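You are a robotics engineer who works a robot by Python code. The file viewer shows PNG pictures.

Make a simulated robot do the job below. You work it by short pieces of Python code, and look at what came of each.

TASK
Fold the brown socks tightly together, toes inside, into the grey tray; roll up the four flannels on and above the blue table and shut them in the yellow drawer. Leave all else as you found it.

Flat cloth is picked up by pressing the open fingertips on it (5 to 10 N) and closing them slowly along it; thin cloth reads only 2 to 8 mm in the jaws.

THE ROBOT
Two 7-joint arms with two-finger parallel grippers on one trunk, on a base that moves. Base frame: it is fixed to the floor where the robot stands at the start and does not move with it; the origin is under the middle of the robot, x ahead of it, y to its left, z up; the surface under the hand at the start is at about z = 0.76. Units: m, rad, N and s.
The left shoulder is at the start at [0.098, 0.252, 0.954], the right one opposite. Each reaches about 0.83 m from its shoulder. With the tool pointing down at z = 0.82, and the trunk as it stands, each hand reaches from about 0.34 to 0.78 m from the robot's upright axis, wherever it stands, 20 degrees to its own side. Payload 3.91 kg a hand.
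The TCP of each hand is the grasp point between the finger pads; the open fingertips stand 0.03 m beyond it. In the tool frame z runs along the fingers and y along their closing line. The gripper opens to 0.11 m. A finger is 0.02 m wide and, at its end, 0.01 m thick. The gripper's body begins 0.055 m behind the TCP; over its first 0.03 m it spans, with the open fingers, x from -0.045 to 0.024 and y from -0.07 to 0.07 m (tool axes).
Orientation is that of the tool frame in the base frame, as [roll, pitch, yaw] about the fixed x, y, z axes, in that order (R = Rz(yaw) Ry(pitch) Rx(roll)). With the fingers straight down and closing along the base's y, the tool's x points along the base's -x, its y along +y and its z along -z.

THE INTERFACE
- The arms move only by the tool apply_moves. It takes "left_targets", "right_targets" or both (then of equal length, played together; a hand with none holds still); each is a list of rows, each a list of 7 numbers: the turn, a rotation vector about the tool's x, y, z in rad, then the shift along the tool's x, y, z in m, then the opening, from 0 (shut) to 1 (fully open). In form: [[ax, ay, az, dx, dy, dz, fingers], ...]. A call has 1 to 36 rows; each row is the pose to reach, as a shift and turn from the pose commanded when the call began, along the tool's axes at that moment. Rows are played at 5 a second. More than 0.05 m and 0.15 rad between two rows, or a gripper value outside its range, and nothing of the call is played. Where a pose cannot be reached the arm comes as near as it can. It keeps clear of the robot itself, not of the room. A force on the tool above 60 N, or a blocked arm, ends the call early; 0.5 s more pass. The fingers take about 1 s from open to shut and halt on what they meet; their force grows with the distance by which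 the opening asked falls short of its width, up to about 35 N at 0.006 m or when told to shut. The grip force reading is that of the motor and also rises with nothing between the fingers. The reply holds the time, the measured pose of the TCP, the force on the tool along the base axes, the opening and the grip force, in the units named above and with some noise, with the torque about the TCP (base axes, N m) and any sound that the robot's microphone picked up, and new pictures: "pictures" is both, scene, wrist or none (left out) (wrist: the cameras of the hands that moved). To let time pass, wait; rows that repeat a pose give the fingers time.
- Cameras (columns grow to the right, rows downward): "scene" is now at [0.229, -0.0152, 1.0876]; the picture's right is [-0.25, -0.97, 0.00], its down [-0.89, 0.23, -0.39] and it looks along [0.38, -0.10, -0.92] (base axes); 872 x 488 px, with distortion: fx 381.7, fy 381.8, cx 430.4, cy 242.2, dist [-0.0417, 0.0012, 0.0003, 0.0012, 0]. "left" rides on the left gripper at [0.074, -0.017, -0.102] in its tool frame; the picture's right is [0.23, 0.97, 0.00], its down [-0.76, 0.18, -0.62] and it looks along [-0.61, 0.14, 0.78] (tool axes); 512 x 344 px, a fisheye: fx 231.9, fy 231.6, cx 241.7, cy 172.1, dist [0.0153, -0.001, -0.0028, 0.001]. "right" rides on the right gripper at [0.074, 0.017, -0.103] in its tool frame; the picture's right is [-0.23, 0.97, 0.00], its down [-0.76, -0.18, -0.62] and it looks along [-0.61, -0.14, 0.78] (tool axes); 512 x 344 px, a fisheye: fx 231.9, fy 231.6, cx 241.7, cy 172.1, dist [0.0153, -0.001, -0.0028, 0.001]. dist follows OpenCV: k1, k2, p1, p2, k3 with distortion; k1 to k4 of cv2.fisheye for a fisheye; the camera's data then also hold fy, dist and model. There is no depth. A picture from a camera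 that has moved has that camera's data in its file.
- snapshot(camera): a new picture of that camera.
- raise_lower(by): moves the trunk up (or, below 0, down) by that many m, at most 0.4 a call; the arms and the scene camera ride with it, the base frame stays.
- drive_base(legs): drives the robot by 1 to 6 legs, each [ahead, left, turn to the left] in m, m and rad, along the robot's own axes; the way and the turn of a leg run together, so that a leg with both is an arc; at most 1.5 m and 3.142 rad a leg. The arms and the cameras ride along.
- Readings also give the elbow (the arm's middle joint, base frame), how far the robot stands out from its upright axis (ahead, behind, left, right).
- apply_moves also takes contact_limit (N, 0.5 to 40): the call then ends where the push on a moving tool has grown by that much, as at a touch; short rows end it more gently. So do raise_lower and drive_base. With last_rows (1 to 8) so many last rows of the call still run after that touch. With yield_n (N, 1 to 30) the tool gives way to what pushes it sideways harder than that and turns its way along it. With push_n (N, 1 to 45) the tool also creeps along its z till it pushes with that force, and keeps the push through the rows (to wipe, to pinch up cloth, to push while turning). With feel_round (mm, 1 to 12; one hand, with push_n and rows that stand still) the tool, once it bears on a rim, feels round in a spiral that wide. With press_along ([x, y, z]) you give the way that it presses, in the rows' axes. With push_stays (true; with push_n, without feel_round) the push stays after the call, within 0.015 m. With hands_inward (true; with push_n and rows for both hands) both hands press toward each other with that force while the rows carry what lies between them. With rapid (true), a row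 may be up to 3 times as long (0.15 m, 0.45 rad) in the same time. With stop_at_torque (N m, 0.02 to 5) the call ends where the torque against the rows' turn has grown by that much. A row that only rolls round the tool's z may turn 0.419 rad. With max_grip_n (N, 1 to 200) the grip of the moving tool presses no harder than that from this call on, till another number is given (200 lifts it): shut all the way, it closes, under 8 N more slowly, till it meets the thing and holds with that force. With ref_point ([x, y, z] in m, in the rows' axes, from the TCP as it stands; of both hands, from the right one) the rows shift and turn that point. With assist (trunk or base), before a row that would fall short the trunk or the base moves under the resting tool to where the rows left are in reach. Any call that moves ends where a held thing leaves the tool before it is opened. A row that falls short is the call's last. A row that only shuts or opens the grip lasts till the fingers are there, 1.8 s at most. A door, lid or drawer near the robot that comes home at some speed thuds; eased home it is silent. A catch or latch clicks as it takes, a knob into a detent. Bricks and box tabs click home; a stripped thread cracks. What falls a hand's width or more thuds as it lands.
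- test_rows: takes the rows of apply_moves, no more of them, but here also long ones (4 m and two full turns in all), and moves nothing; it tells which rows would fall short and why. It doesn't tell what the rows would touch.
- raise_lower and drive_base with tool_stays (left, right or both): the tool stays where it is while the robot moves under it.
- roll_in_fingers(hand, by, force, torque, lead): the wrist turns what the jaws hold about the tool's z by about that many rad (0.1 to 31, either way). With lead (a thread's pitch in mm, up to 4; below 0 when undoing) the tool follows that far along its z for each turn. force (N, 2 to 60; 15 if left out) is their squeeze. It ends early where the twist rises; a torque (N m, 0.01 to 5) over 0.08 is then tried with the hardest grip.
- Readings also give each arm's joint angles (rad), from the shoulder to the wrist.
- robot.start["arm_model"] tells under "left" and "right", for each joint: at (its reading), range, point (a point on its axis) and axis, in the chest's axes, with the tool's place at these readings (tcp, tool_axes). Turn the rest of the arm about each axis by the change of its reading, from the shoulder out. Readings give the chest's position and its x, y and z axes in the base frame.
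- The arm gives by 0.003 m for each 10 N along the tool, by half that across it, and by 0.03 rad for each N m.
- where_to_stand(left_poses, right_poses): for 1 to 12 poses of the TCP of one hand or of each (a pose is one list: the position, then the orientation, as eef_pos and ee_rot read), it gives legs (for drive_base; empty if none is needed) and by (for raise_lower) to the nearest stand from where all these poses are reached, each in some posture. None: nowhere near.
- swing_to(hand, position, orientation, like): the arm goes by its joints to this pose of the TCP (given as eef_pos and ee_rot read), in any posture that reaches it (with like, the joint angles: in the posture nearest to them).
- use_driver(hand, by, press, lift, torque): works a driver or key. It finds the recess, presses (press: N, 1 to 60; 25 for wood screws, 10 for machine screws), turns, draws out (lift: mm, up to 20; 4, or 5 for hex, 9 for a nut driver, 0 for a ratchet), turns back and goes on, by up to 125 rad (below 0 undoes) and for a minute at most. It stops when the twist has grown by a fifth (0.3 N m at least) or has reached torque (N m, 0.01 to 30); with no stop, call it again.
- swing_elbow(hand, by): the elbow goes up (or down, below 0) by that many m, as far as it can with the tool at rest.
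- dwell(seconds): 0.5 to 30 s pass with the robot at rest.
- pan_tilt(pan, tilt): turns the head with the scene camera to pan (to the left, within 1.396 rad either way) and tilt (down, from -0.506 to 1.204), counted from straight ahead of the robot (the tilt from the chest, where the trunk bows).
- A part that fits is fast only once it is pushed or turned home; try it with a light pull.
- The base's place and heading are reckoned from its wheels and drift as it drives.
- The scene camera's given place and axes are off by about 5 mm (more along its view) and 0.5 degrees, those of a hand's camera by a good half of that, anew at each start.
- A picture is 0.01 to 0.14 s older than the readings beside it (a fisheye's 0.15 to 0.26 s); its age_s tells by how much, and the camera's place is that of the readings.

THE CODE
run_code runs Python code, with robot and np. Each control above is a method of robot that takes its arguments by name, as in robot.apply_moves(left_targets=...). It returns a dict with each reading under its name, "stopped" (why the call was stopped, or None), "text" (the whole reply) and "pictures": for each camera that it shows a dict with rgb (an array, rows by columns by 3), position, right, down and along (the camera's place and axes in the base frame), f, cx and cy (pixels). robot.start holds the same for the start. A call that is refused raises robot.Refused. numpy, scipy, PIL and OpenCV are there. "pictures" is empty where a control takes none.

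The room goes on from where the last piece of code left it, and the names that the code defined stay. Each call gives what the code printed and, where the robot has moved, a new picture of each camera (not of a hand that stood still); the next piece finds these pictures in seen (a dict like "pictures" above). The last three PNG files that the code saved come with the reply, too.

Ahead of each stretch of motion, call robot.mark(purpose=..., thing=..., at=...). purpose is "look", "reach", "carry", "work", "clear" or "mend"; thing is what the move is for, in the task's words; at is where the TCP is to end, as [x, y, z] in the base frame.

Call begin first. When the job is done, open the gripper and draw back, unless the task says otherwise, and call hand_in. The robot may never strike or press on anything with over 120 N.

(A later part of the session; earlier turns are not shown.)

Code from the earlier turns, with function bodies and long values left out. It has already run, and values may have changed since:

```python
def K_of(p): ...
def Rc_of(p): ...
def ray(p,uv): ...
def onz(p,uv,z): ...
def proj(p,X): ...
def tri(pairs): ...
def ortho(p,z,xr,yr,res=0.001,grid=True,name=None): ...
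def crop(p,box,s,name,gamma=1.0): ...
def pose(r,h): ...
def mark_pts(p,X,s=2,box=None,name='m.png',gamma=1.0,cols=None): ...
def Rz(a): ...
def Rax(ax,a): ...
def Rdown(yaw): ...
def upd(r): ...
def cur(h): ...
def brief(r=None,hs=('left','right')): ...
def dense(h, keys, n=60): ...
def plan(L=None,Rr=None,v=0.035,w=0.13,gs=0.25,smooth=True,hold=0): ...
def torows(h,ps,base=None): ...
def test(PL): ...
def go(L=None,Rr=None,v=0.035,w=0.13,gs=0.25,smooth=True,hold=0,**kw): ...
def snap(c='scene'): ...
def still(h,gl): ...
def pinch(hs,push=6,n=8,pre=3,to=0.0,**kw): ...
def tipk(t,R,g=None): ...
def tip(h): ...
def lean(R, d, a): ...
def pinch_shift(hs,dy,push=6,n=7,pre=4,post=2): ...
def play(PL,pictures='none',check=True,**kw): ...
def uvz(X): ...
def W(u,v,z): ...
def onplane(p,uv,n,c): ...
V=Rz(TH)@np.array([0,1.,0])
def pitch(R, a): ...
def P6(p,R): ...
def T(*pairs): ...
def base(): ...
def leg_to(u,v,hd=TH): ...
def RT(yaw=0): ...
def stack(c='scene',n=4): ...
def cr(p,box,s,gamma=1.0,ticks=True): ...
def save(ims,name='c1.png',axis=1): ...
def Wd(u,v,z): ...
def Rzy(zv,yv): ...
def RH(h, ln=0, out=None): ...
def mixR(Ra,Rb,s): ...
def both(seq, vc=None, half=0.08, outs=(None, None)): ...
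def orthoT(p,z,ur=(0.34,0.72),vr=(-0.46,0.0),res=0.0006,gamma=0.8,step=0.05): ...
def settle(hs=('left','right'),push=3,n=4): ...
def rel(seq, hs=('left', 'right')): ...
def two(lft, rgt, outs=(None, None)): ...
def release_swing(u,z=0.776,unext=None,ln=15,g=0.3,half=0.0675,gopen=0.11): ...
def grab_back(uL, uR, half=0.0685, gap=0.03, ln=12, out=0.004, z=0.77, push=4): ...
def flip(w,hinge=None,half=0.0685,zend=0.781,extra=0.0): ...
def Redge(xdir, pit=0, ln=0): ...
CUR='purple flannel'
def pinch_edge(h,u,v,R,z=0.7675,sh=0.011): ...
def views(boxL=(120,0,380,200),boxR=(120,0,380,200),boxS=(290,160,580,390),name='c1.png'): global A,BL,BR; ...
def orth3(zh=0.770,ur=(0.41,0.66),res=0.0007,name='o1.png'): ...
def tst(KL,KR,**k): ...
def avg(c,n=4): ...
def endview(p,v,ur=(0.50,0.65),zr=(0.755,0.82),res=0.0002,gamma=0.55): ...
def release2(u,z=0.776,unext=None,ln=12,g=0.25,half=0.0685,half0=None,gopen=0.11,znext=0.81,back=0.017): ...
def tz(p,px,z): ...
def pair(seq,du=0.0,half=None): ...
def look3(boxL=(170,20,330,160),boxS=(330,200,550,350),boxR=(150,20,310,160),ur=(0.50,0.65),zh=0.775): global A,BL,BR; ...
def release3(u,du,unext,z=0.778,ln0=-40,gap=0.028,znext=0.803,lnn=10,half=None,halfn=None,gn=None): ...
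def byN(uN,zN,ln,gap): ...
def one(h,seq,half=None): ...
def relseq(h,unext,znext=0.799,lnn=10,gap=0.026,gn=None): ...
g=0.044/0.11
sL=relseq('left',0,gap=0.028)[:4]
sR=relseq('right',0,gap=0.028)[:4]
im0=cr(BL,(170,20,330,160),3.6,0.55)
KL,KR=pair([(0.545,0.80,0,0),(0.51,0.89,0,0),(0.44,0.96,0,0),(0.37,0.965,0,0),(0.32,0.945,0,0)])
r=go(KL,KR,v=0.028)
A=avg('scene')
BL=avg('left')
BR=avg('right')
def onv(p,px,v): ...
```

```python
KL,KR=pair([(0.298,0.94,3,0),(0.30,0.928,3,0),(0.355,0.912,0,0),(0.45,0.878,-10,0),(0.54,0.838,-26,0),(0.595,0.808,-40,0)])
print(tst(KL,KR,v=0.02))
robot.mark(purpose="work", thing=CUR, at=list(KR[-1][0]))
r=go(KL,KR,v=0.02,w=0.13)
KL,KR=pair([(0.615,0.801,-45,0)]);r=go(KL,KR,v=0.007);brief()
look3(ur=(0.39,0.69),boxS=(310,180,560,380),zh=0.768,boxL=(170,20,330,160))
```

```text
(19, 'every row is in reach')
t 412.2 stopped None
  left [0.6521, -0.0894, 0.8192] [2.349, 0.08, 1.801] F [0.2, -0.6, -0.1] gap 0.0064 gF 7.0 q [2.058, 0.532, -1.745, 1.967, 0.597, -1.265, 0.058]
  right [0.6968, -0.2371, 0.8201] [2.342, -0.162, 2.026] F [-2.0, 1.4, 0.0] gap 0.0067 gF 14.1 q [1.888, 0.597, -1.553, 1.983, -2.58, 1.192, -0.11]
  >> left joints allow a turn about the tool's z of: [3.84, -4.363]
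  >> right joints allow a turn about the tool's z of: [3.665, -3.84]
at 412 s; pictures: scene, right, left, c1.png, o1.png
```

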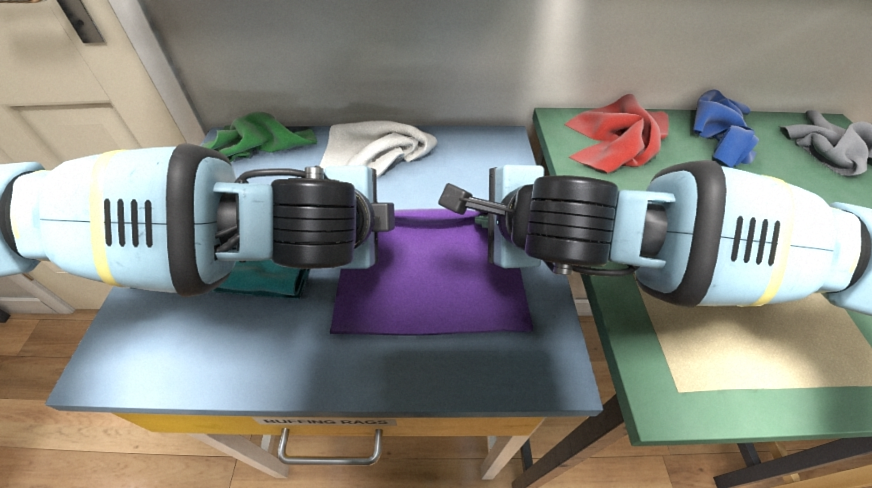

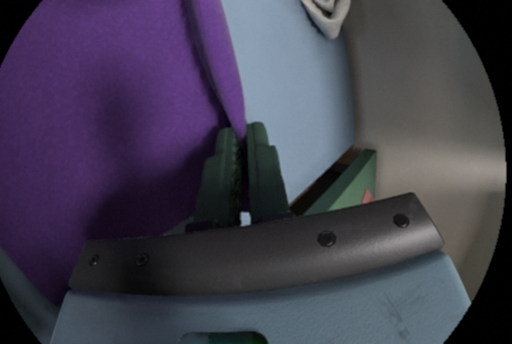

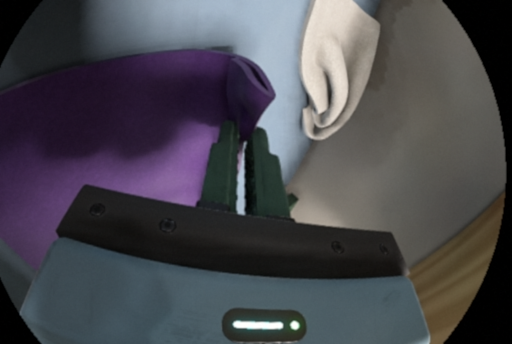

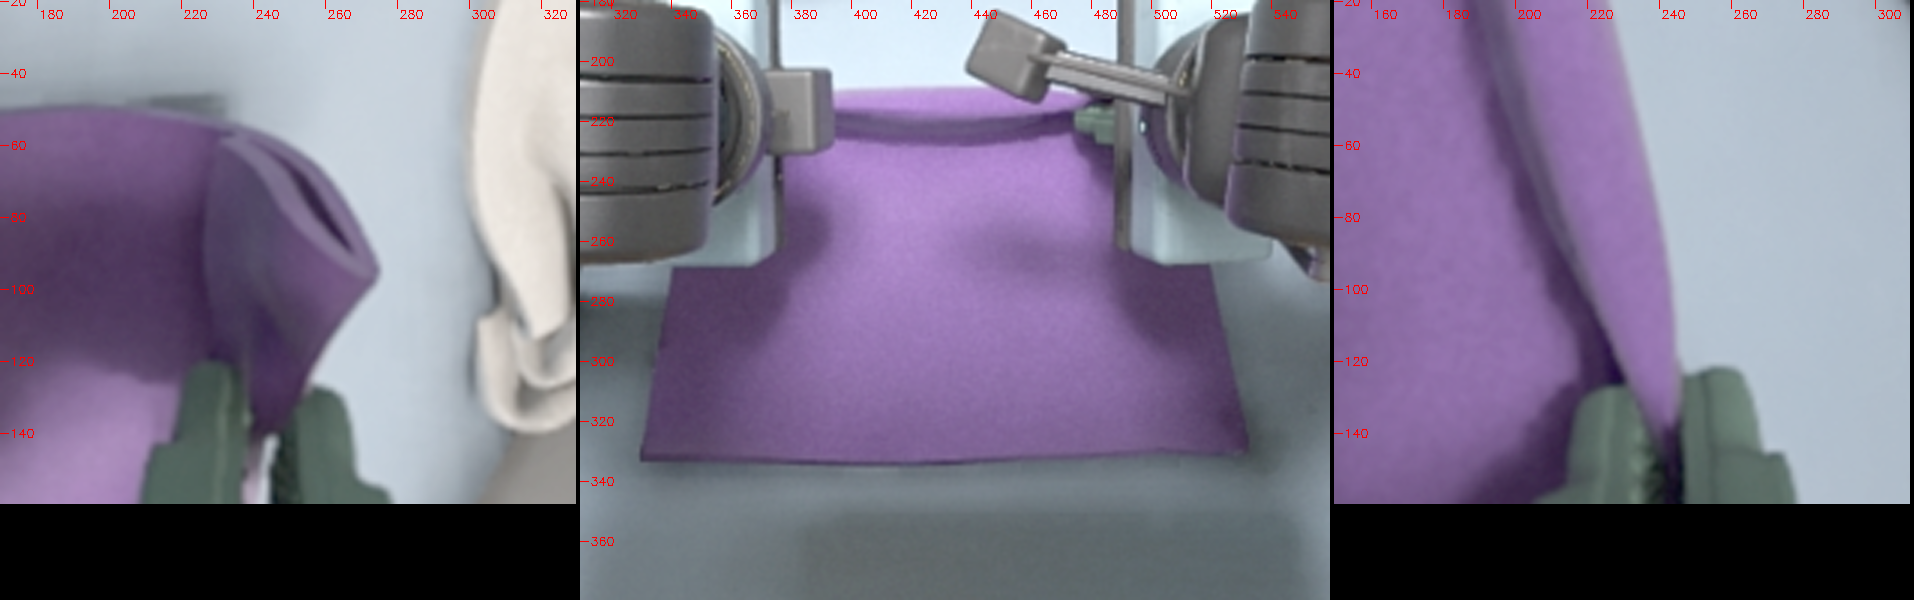

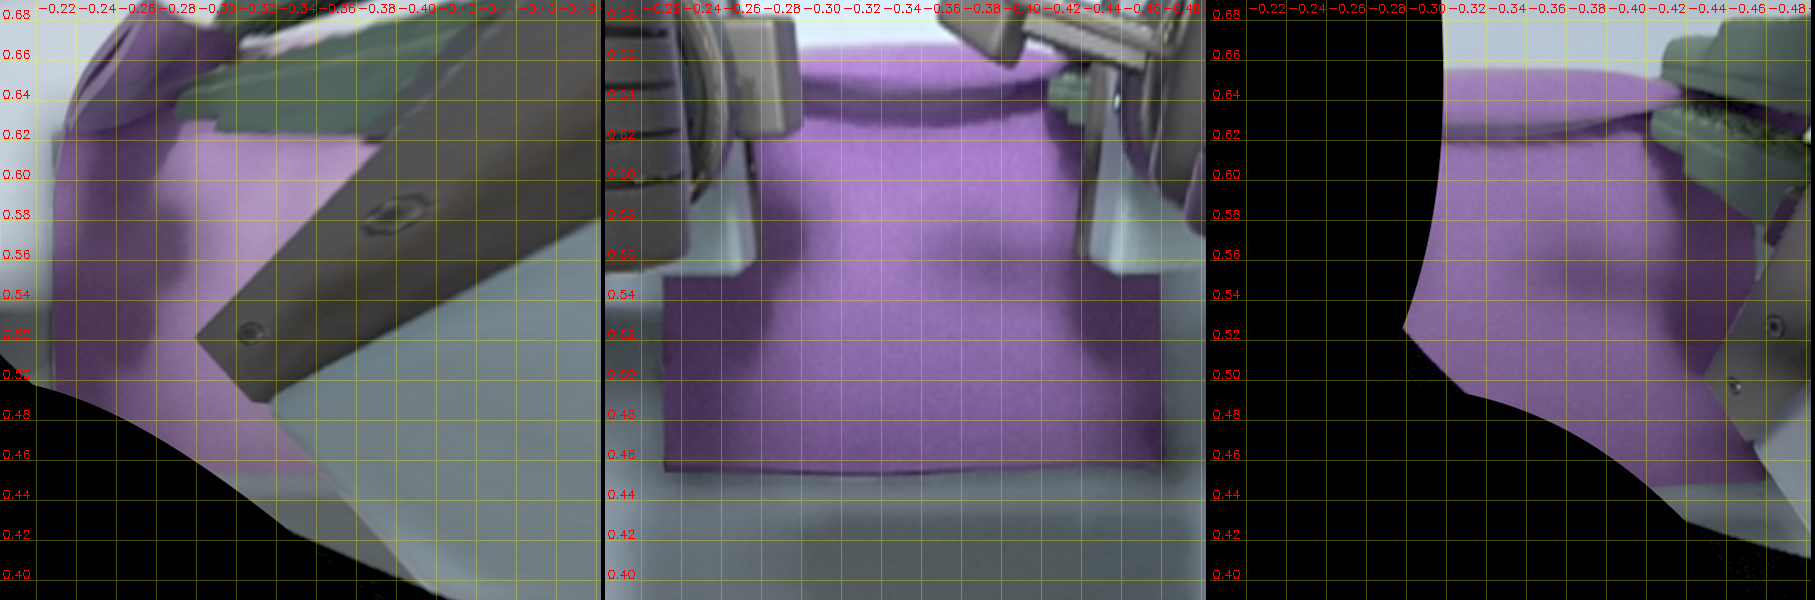

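```python
A=avg('scene',6);BL=avg('left',6);BR=avg('right',6)
save([cr(A,(315,290,545,350),7,0.5)],'c1.png')
save([cr(BL,(0,170,150,320),4,0.4),cr(BR,(0,170,150,320),4,0.4),cr(BL,(200,40,290,135),6.3,0.45)],'c2.png')
for px in [(231,58),(274,95),(240,53),(200,48)]: print(px,onv(BL,px,-0.228),onv(BL,px,-0.233))
```

```text
(231, 58) [ 0.6049 -0.228   0.7878] [ 0.6168 -0.233   0.776 ]
(274, 95) [ 0.5933 -0.228   0.8276] [ 0.6036 -0.233   0.8213]
(240, 53) [ 0.6183 -0.228   0.7808] [ 0.632 -0.233  0.768]
(200, 48) [ 0.5976 -0.228   0.7695] [ 0.6085 -0.233   0.7552]
at 412 s; pictures: c1.png, c2.png
```

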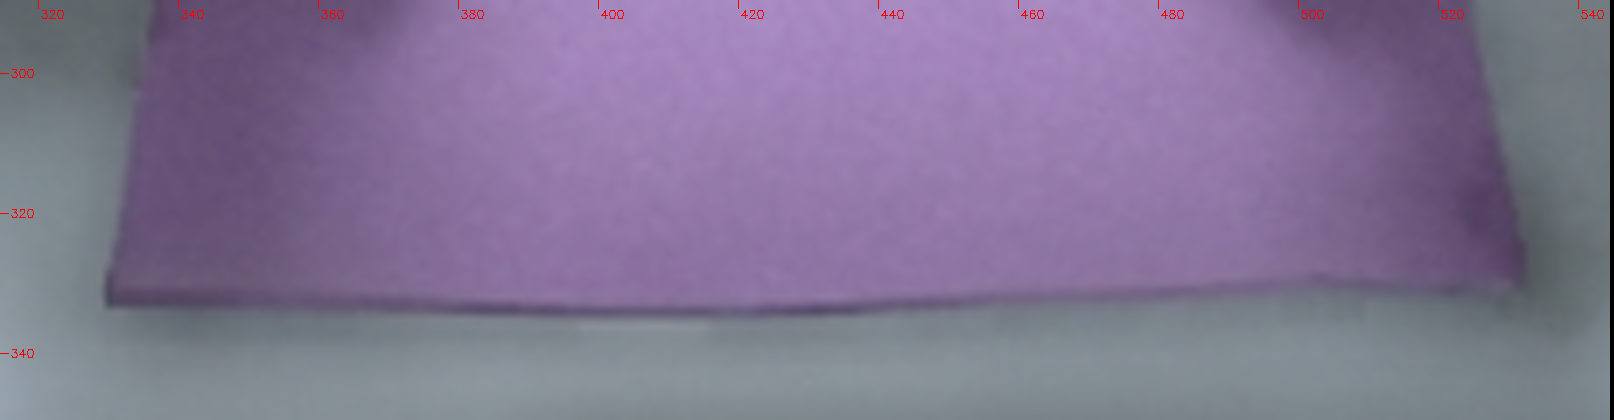

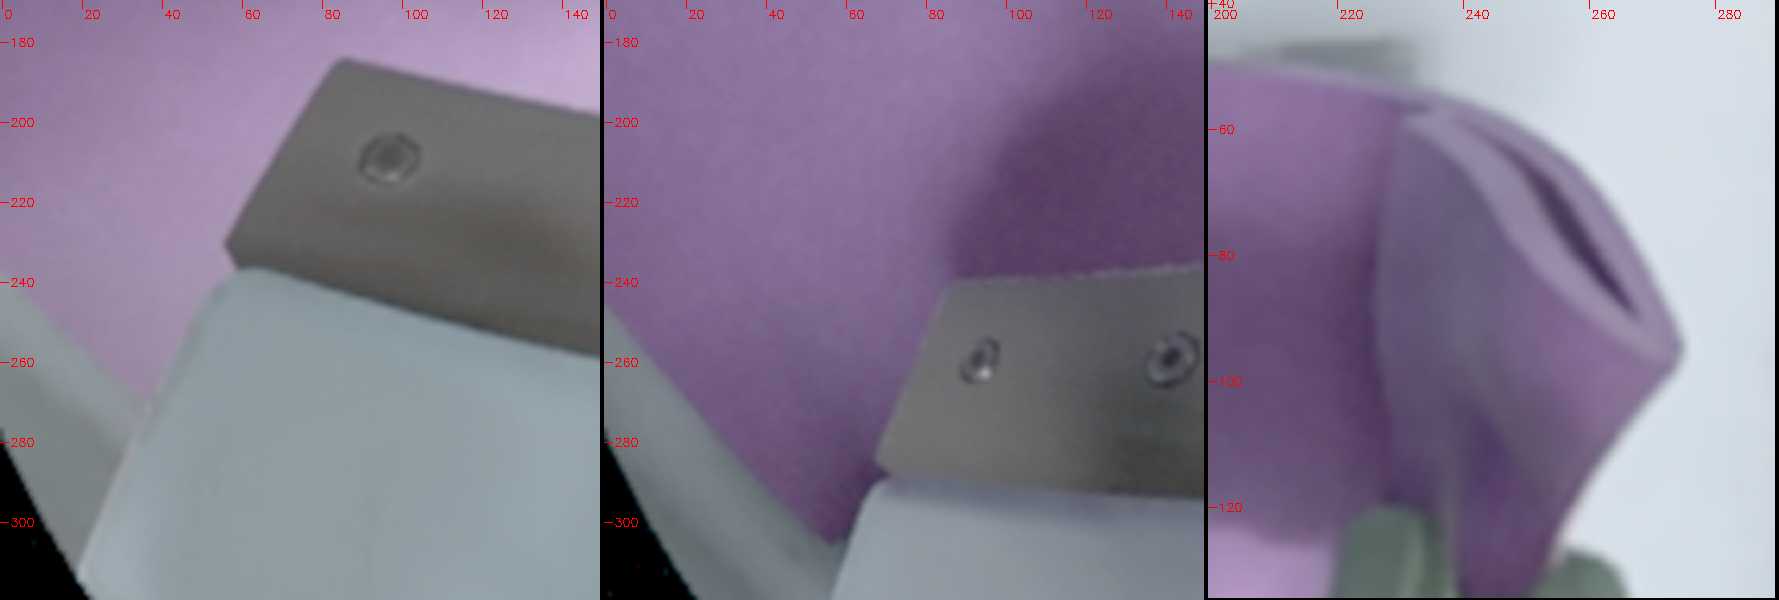

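```python
KL,KR=pair([(0.603,0.792,-45,0),(0.590,0.786,-45,0),(0.581,0.780,-44,0)],du=0.0)
robot.mark(purpose="work", thing=CUR+" roll", at=list(KR[-1][0]))
r=go(KL,KR,v=0.010);brief()
look3(ur=(0.43,0.65),boxS=(310,200,560,360),zh=0.776,boxL=(170,20,330,160))
```

```text
t 413.8 stopped None
  left [0.6188, -0.0993, 0.7986] [2.37, 0.075, 1.795] F [0.5, -0.6, -0.4] gap 0.0064 gF 7.3 q [2.03, 0.543, -1.787, 2.059, 0.548, -1.312, 0.126]
  right [0.6651, -0.247, 0.7984] [2.356, -0.166, 2.025] F [-1.7, 1.3, 0.0] gap 0.0067 gF 13.8 q [1.847, 0.618, -1.592, 2.072, -2.649, 1.232, -0.037]
  >> left joints allow a turn about the tool's z of: [3.84, -4.363]
  >> right joints allow a turn about the tool's z of: [3.665, -3.84]
at 414 s; pictures: scene, right, left, c1.png, o1.png
```

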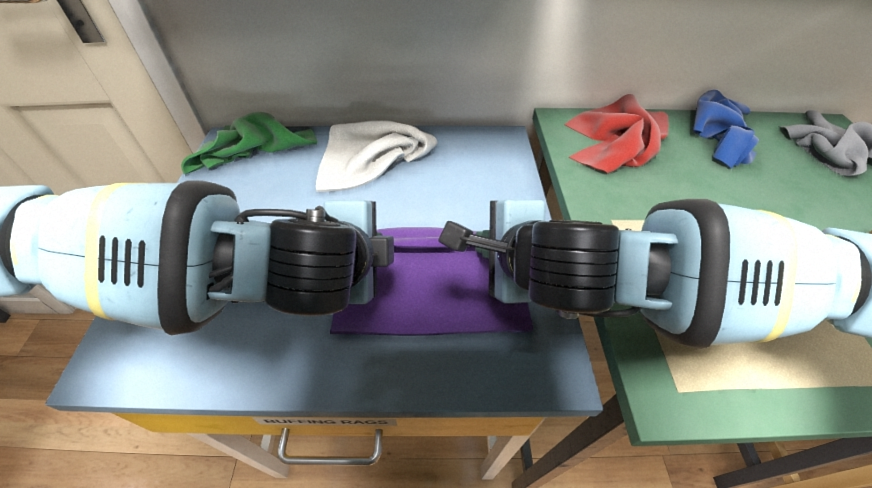

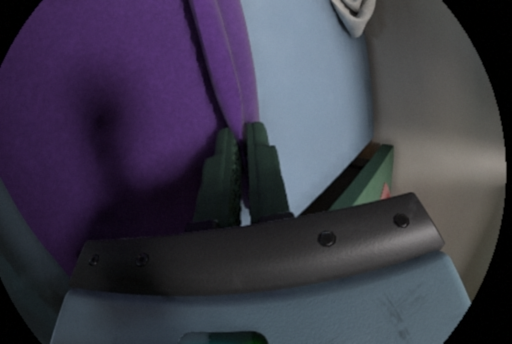

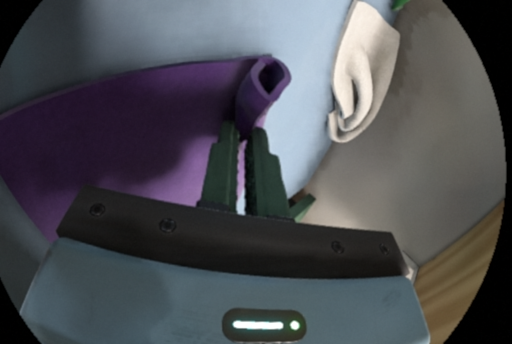

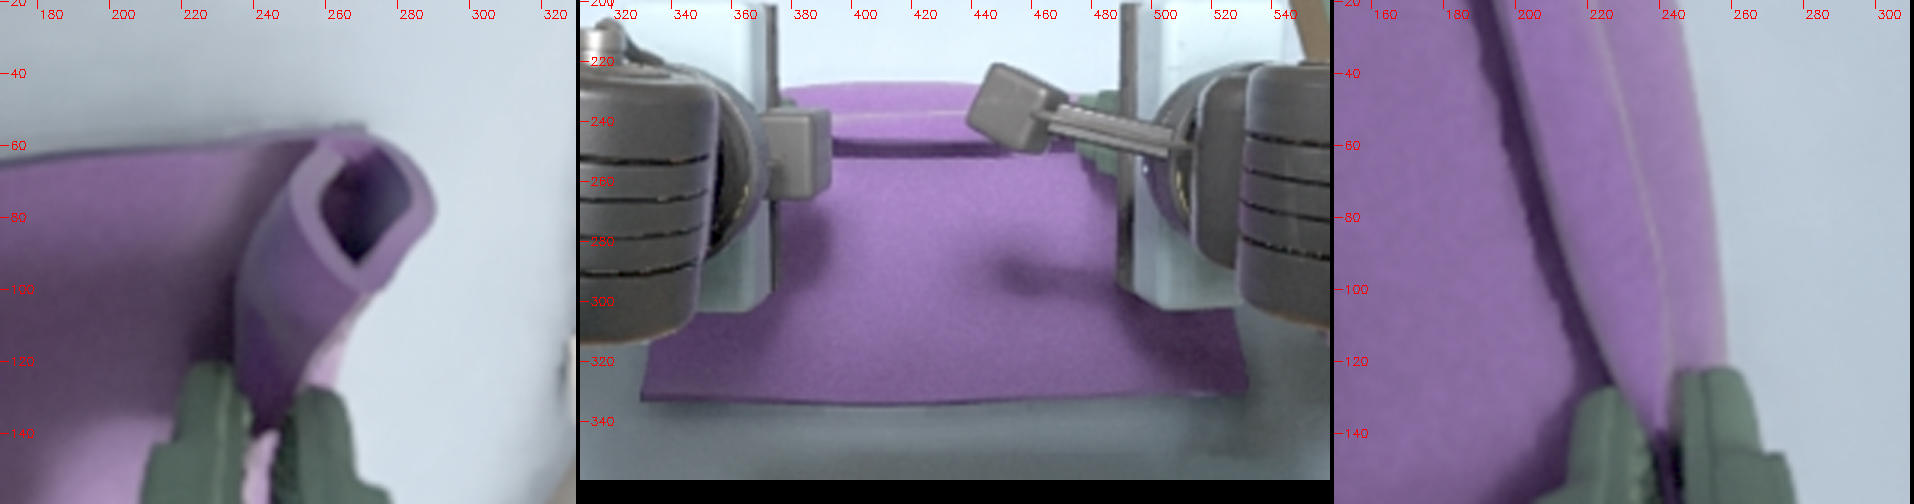

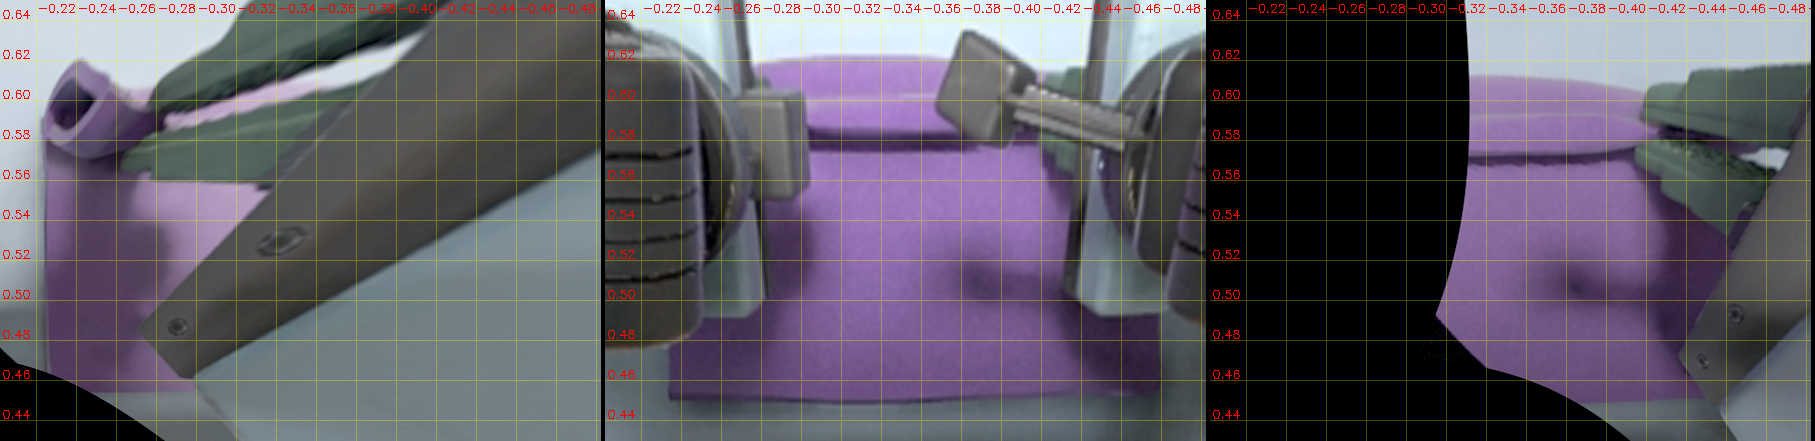

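```python
KL,KR=pair([(0.574,0.778,-43,0),(0.569,0.777,-41,0)],du=0.0)
robot.mark(purpose="work", thing=CUR+" roll", at=list(KR[-1][0]))
go(KL,KR,v=0.008)
g=0.03/0.11
sL=relseq('left',0,gap=0.028)[:3];sR=relseq('right',0,gap=0.028)[:3]
KL=one('left',sL+[(0.553,0.797,-8,g),(0.51,0.805,-3,g),(0.468,0.80,0,g)])[0];KR=one('right',sR+[(0.553,0.798,-8,g),(0.51,0.806,-3,g),(0.468,0.801,0,g)])[1]
robot.mark(purpose="reach", thing="tail of the "+CUR, at=list(KR[-1][0]))
r=go(KL,KR,v=0.014,w=0.13,gs=0.055);brief()
look3(boxL=(170,10,420,160),ur=(0.43,0.65),boxS=(310,200,560,360),zh=0.770,boxR=(170,20,400,210))
```

```text
t 418.0 stopped None
  left [0.5277, -0.1275, 0.8257] [3.14, 0.104, 1.867] F [0.0, 0.1, -0.1] gap 0.0291 gF 0.1 q [2.093, 0.548, -1.595, 1.99, 1.513, -1.438, -0.127]
  right [0.5734, -0.2755, 0.8256] [3.14, -0.232, 1.868] F [-0.7, 0.5, 0.6] gap 0.0294 gF 0.1 q [1.948, 0.604, -1.44, 2.016, -1.677, 1.426, -0.178]
  >> left joints allow a turn about the tool's z of: [2.793, -3.142]
  >> right joints allow a turn about the tool's z of: [3.142, -2.793]
at 418 s; pictures: scene, right, left, o1.png
```

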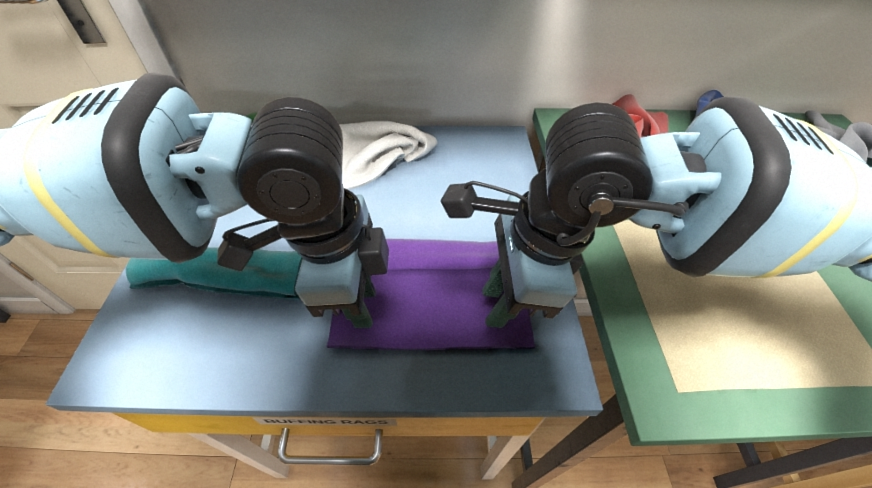

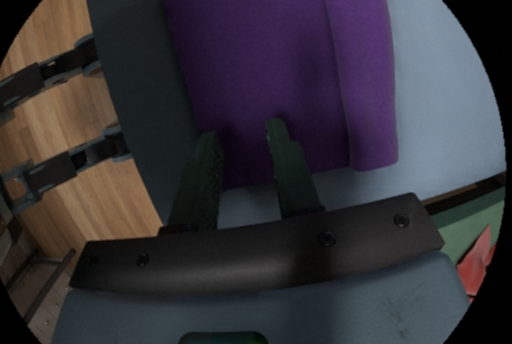

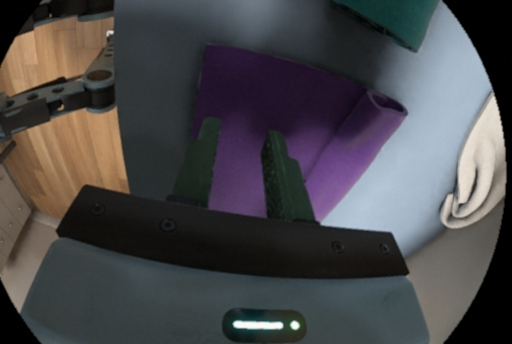

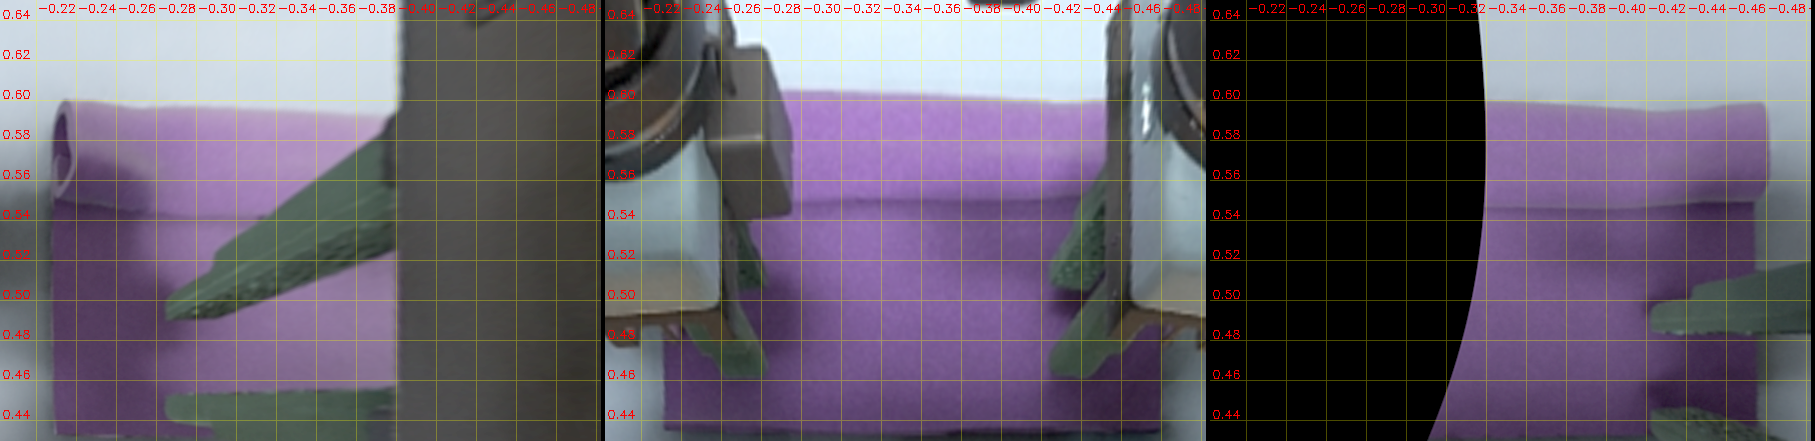

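```python
save([cr(BL,(180,25,270,115),6,0.4),cr(BL,(340,70,420,150),6.75,0.5),cr(BR,(170,110,260,200),6,0.4)],'c1.png')
save([cr(A,(315,300,545,365),7,0.5)],'c2.png')
for px in [(206,44),(196,100),(368,90),(408,112)]: print('L',px,tz(BL,px,0.767))
for px in [(166,10),(185,80),(198,130),(222,190),(340,100),(396,100)]: print('R',px,tz(BR,px,0.767))
```

```text
L (206, 44) [ 0.4324 -0.2309  0.767 ]
L (196, 100) [ 0.4316 -0.2743  0.767 ]
L (368, 90) [ 0.5542 -0.2302  0.767 ]
L (408, 112) [ 0.6028 -0.2332  0.767 ]
R (166, 10) [ 0.431  -0.3196  0.767 ]
R (185, 80) [ 0.4319 -0.3786  0.767 ]
R (198, 130) [ 0.4311 -0.4197  0.767 ]
R (222, 190) [ 0.4363 -0.4767  0.767 ]
R (340, 100) [ 0.546  -0.4174  0.767 ]
R (396, 100) [ 0.5985 -0.4232  0.767 ]
at 418 s; pictures: c1.png, c2.png
```

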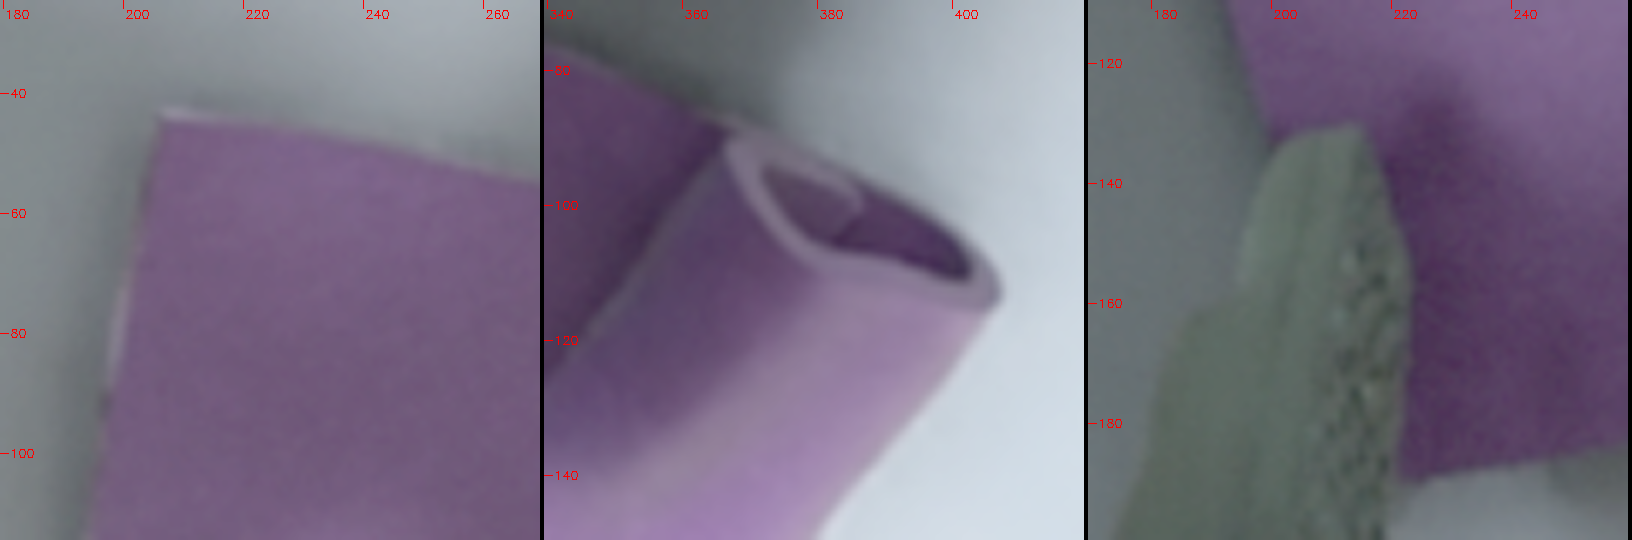

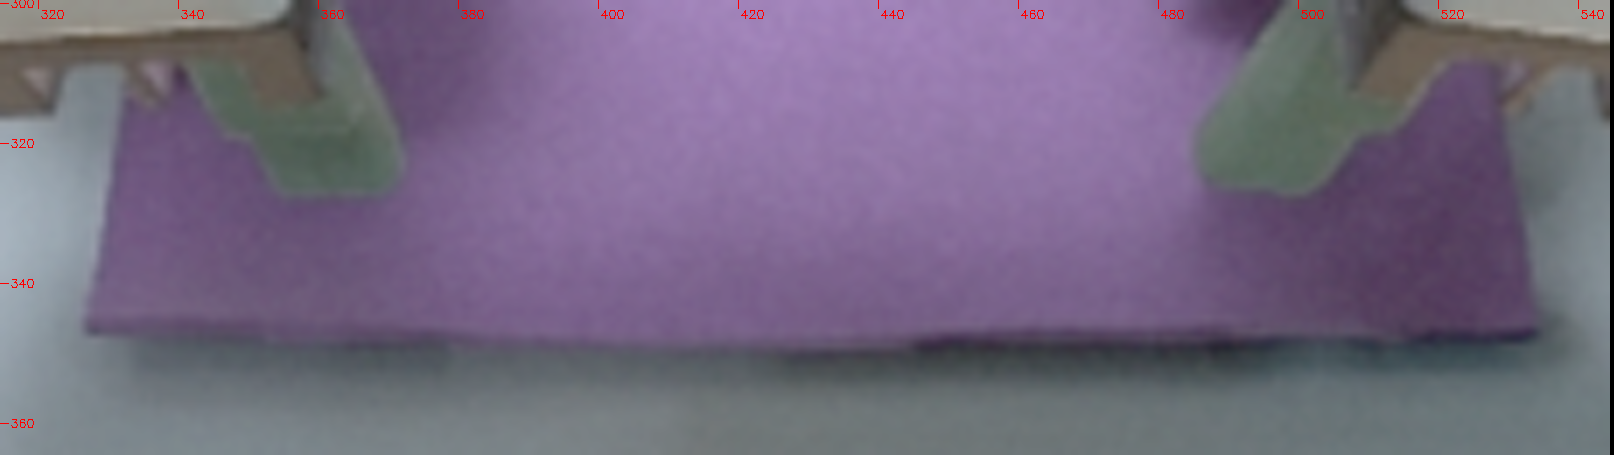

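```python
VC=-0.354;g=0.03/0.11
KL,KR=pair([(0.443,0.785,0,g),(0.439,0.7675,0,g)],du=0.0)
robot.mark(purpose="reach", thing="tail of the "+CUR, at=list(KR[-1][0]))
go(KL,KR,v=0.014)
r=pinch_shift(['left','right'],0.010,push=4,pre=3,n=5,post=2)
print('tips',uvz(tip('left')),uvz(tip('right')),'gaps',r['left_finger_gap'],r['right_finger_gap'])
BL=avg('left',2);im0=cr(BL,(170,20,330,160),3.6,0.55)
KL,KR=pair([(0.462,0.80,0,0),(0.50,0.838,3,0),(0.55,0.852,8,0),(0.595,0.830,13,0),(0.614,0.795,16,0)])
robot.mark(purpose="work", thing=CUR+" roll", at=list(KR[-1][0]))
r=go(KL,KR,v=0.018);brief()
look3(boxL=(120,20,330,160),ur=(0.49,0.67),boxS=(310,200,560,360),zh=0.778);save([im0],'c2.png')
```

```text
tips [ 0.4482 -0.2814  0.767 ] [ 0.4486 -0.4258  0.7676] gaps 0.005 0.0031
t 425.1 stopped None
  left [0.6759, -0.0839, 0.8174] [-2.862, 0.101, 1.897] F [0.2, -1.0, -0.3] gap 0.0025 gF 35.2 q [2.073, 0.194, -1.564, 0.951, 1.78, -1.646, -0.792]
  right [0.7212, -0.2322, 0.8177] [-2.848, -0.222, 1.803] F [-0.5, 0.9, 0.4] gap 0.0028 gF 10.9 q [1.988, 0.244, -1.398, 0.991, -1.415, 1.644, -0.792]
  >> left joints allow a turn about the tool's z of: [2.094, -3.84]
  >> right joints allow a turn about the tool's z of: [3.84, -2.094]
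at 425 s; pictures: scene, right, left, o1.png, c2.png
```

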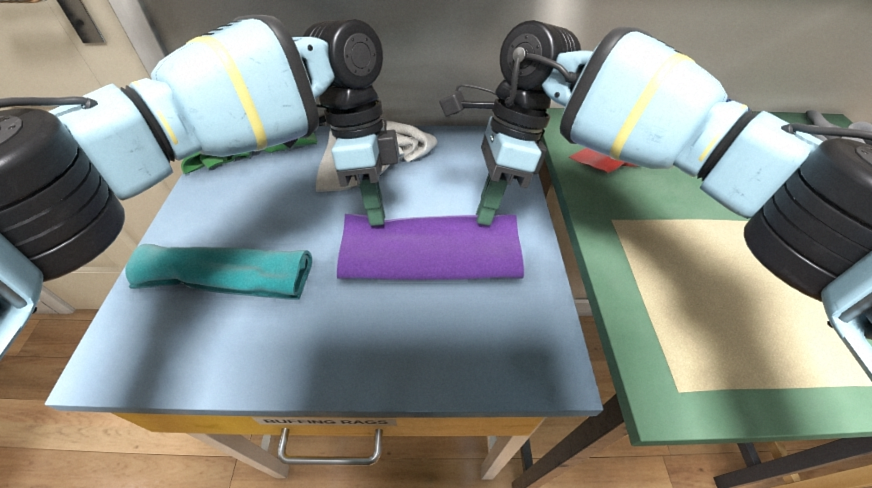

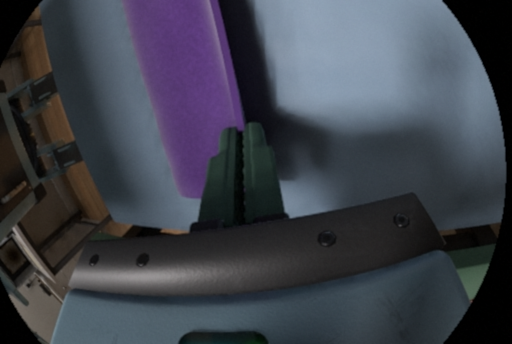

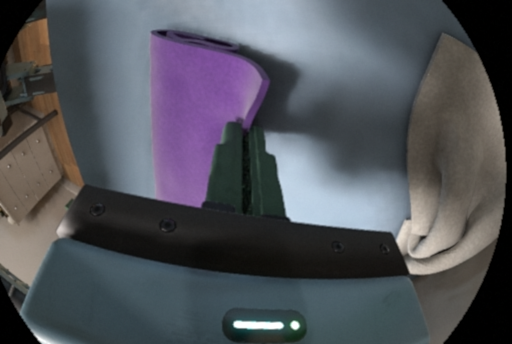

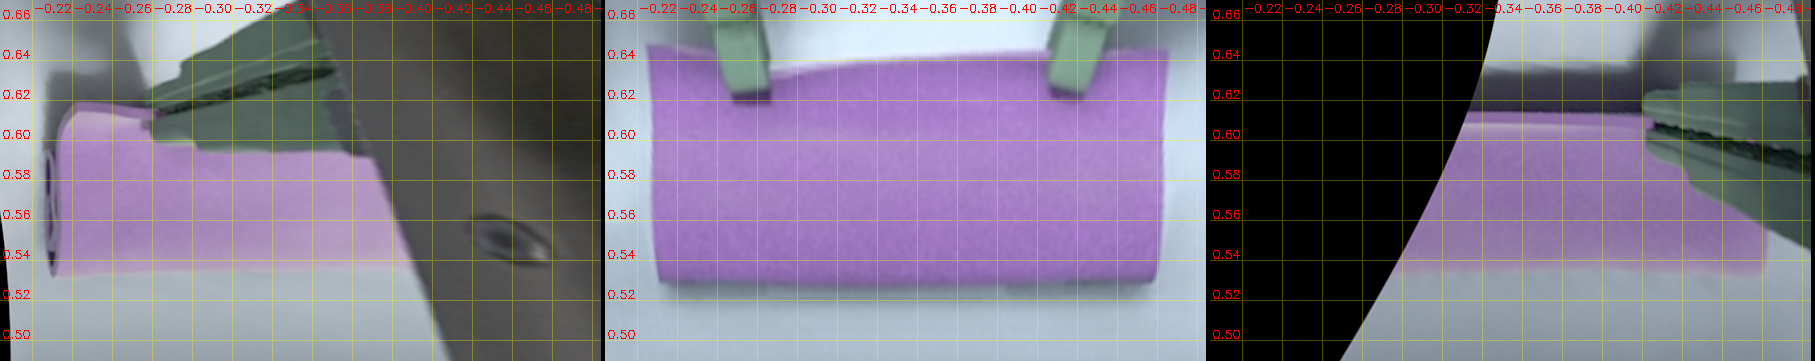

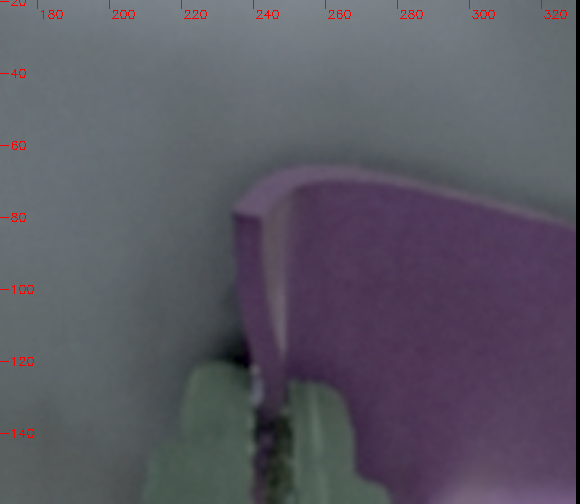

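```python
im0=cr(BL,(140,15,290,110),6,0.5)
KL,KR=pair([(0.626,0.787,16,0),(0.631,0.775,15,0)])
robot.mark(purpose="work", thing=CUR+" roll", at=list(KR[-1][0]))
r=go(KL,KR,v=0.008);brief()
look3(boxL=(120,20,330,160),ur=(0.49,0.67),boxS=(310,200,560,360),zh=0.775)
save([im0,cr(BL,(120,25,290,120),6,0.5)],'c2.png')
```

```text
t 427.0 stopped None
  left [0.6907, -0.0801, 0.8005] [-2.873, 0.098, 1.897] F [0.3, -0.5, 0.1] gap 0.0025 gF 35.1 q [2.049, 0.134, -1.567, 0.82, 1.752, -1.634, -0.869]
  right [0.7358, -0.2276, 0.8012] [-2.876, -0.218, 1.808] F [-0.6, 1.0, 0.2] gap 0.0028 gF 11.0 q [1.977, 0.202, -1.412, 0.894, -1.445, 1.613, -0.857]
  >> left joints allow a turn about the tool's z of: [2.094, -3.84]
  >> right joints allow a turn about the tool's z of: [3.84, -2.094]
at 427 s; pictures: scene, right, left, o1.png, c2.png
```

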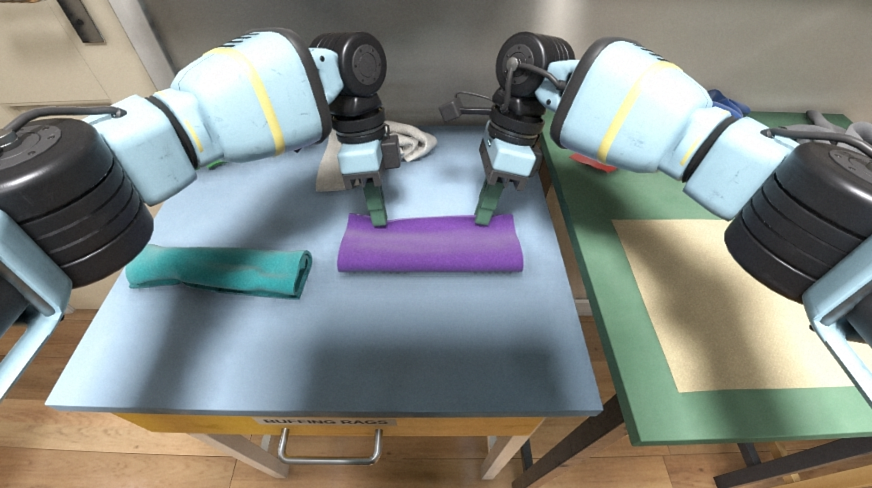

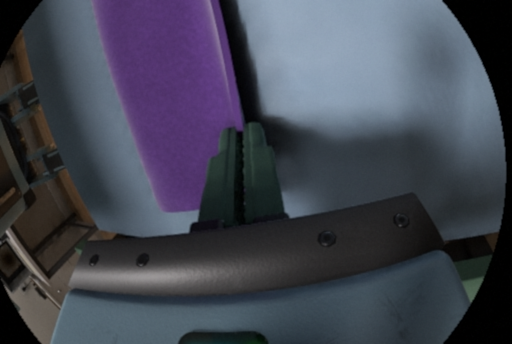

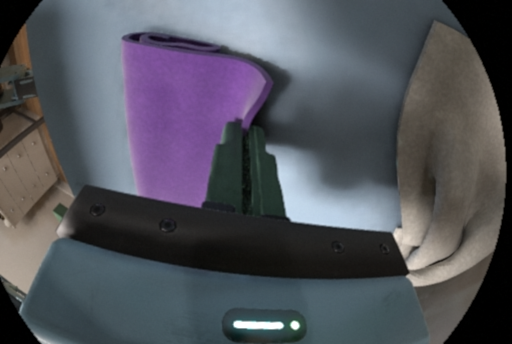

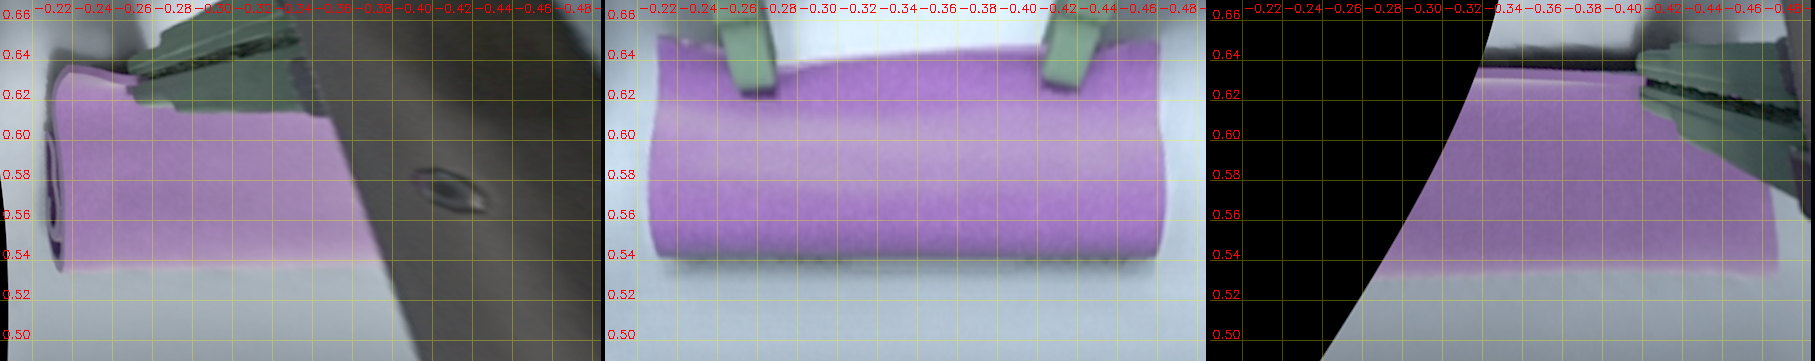

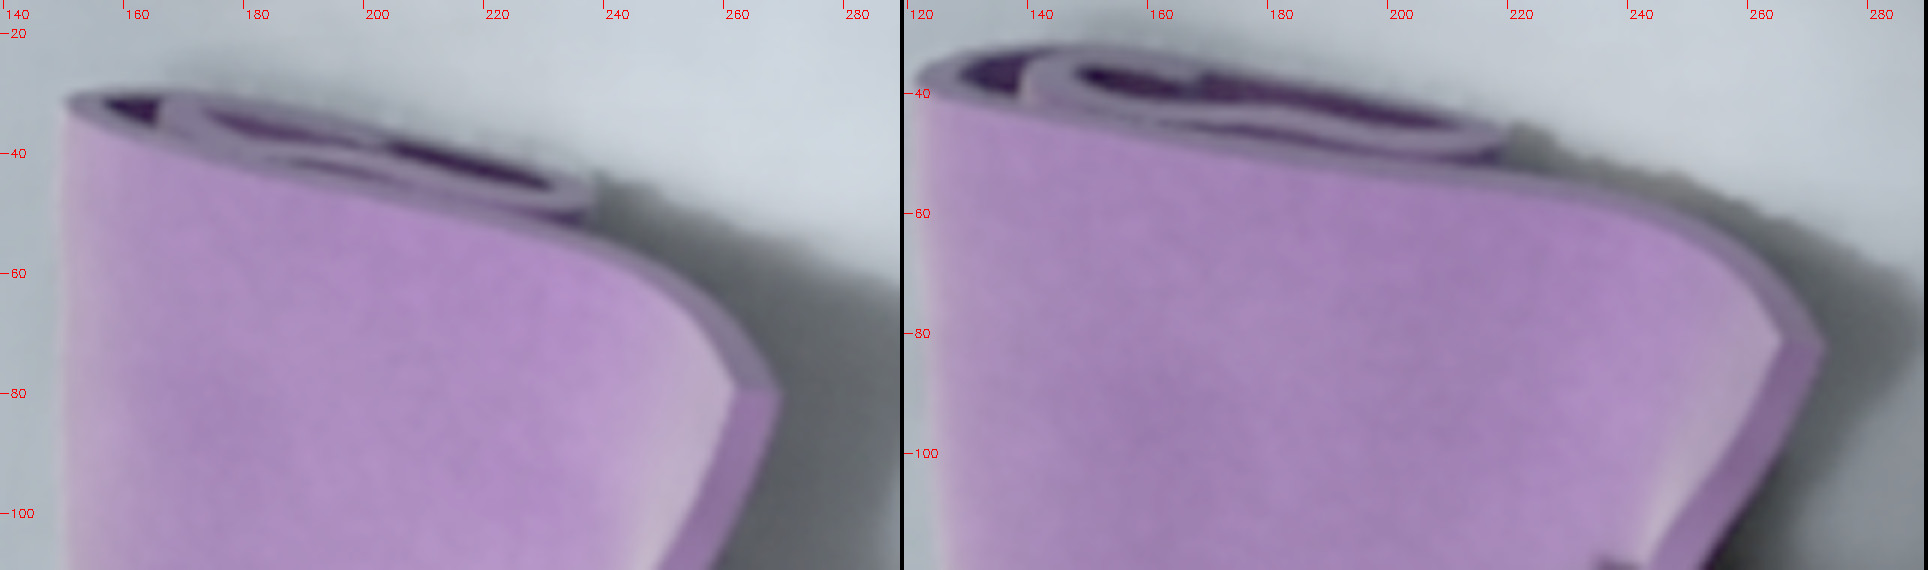

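```python
KL,KR=pair([(0.618,0.803,12,0),(0.575,0.848,4,0),(0.525,0.872,-1,0),(0.520,0.884,0,0),(0.560,0.872,5,0),(0.598,0.832,10,0),(0.614,0.79,13,0),(0.616,0.775,13,0)])
robot.mark(purpose="work", thing=CUR+" roll", at=list(KR[-1][0]))
r=go(KL,KR,v=0.017);brief()
look3(boxL=(120,20,330,160),ur=(0.47,0.65),boxS=(310,200,560,360),zh=0.775)
save([cr(BL,(110,20,290,120),6,0.5)],'c2.png')
```

```text
t 431.6 stopped None
  left [0.676, -0.0846, 0.8003] [-2.918, 0.099, 1.887] F [0.2, -0.6, 0.2] gap 0.0025 gF 35.3 q [2.054, 0.22, -1.58, 1.019, 1.735, -1.576, -0.768]
  right [0.7217, -0.2324, 0.7994] [-2.908, -0.22, 1.815] F [0.0, 0.5, 0.4] gap 0.0028 gF 10.3 q [1.97, 0.274, -1.424, 1.058, -1.452, 1.569, -0.777]
  >> left joints allow a turn about the tool's z of: [2.094, -3.84]
  >> right joints allow a turn about the tool's z of: [3.84, -2.094]
at 432 s; pictures: scene, right, left, o1.png, c2.png
```

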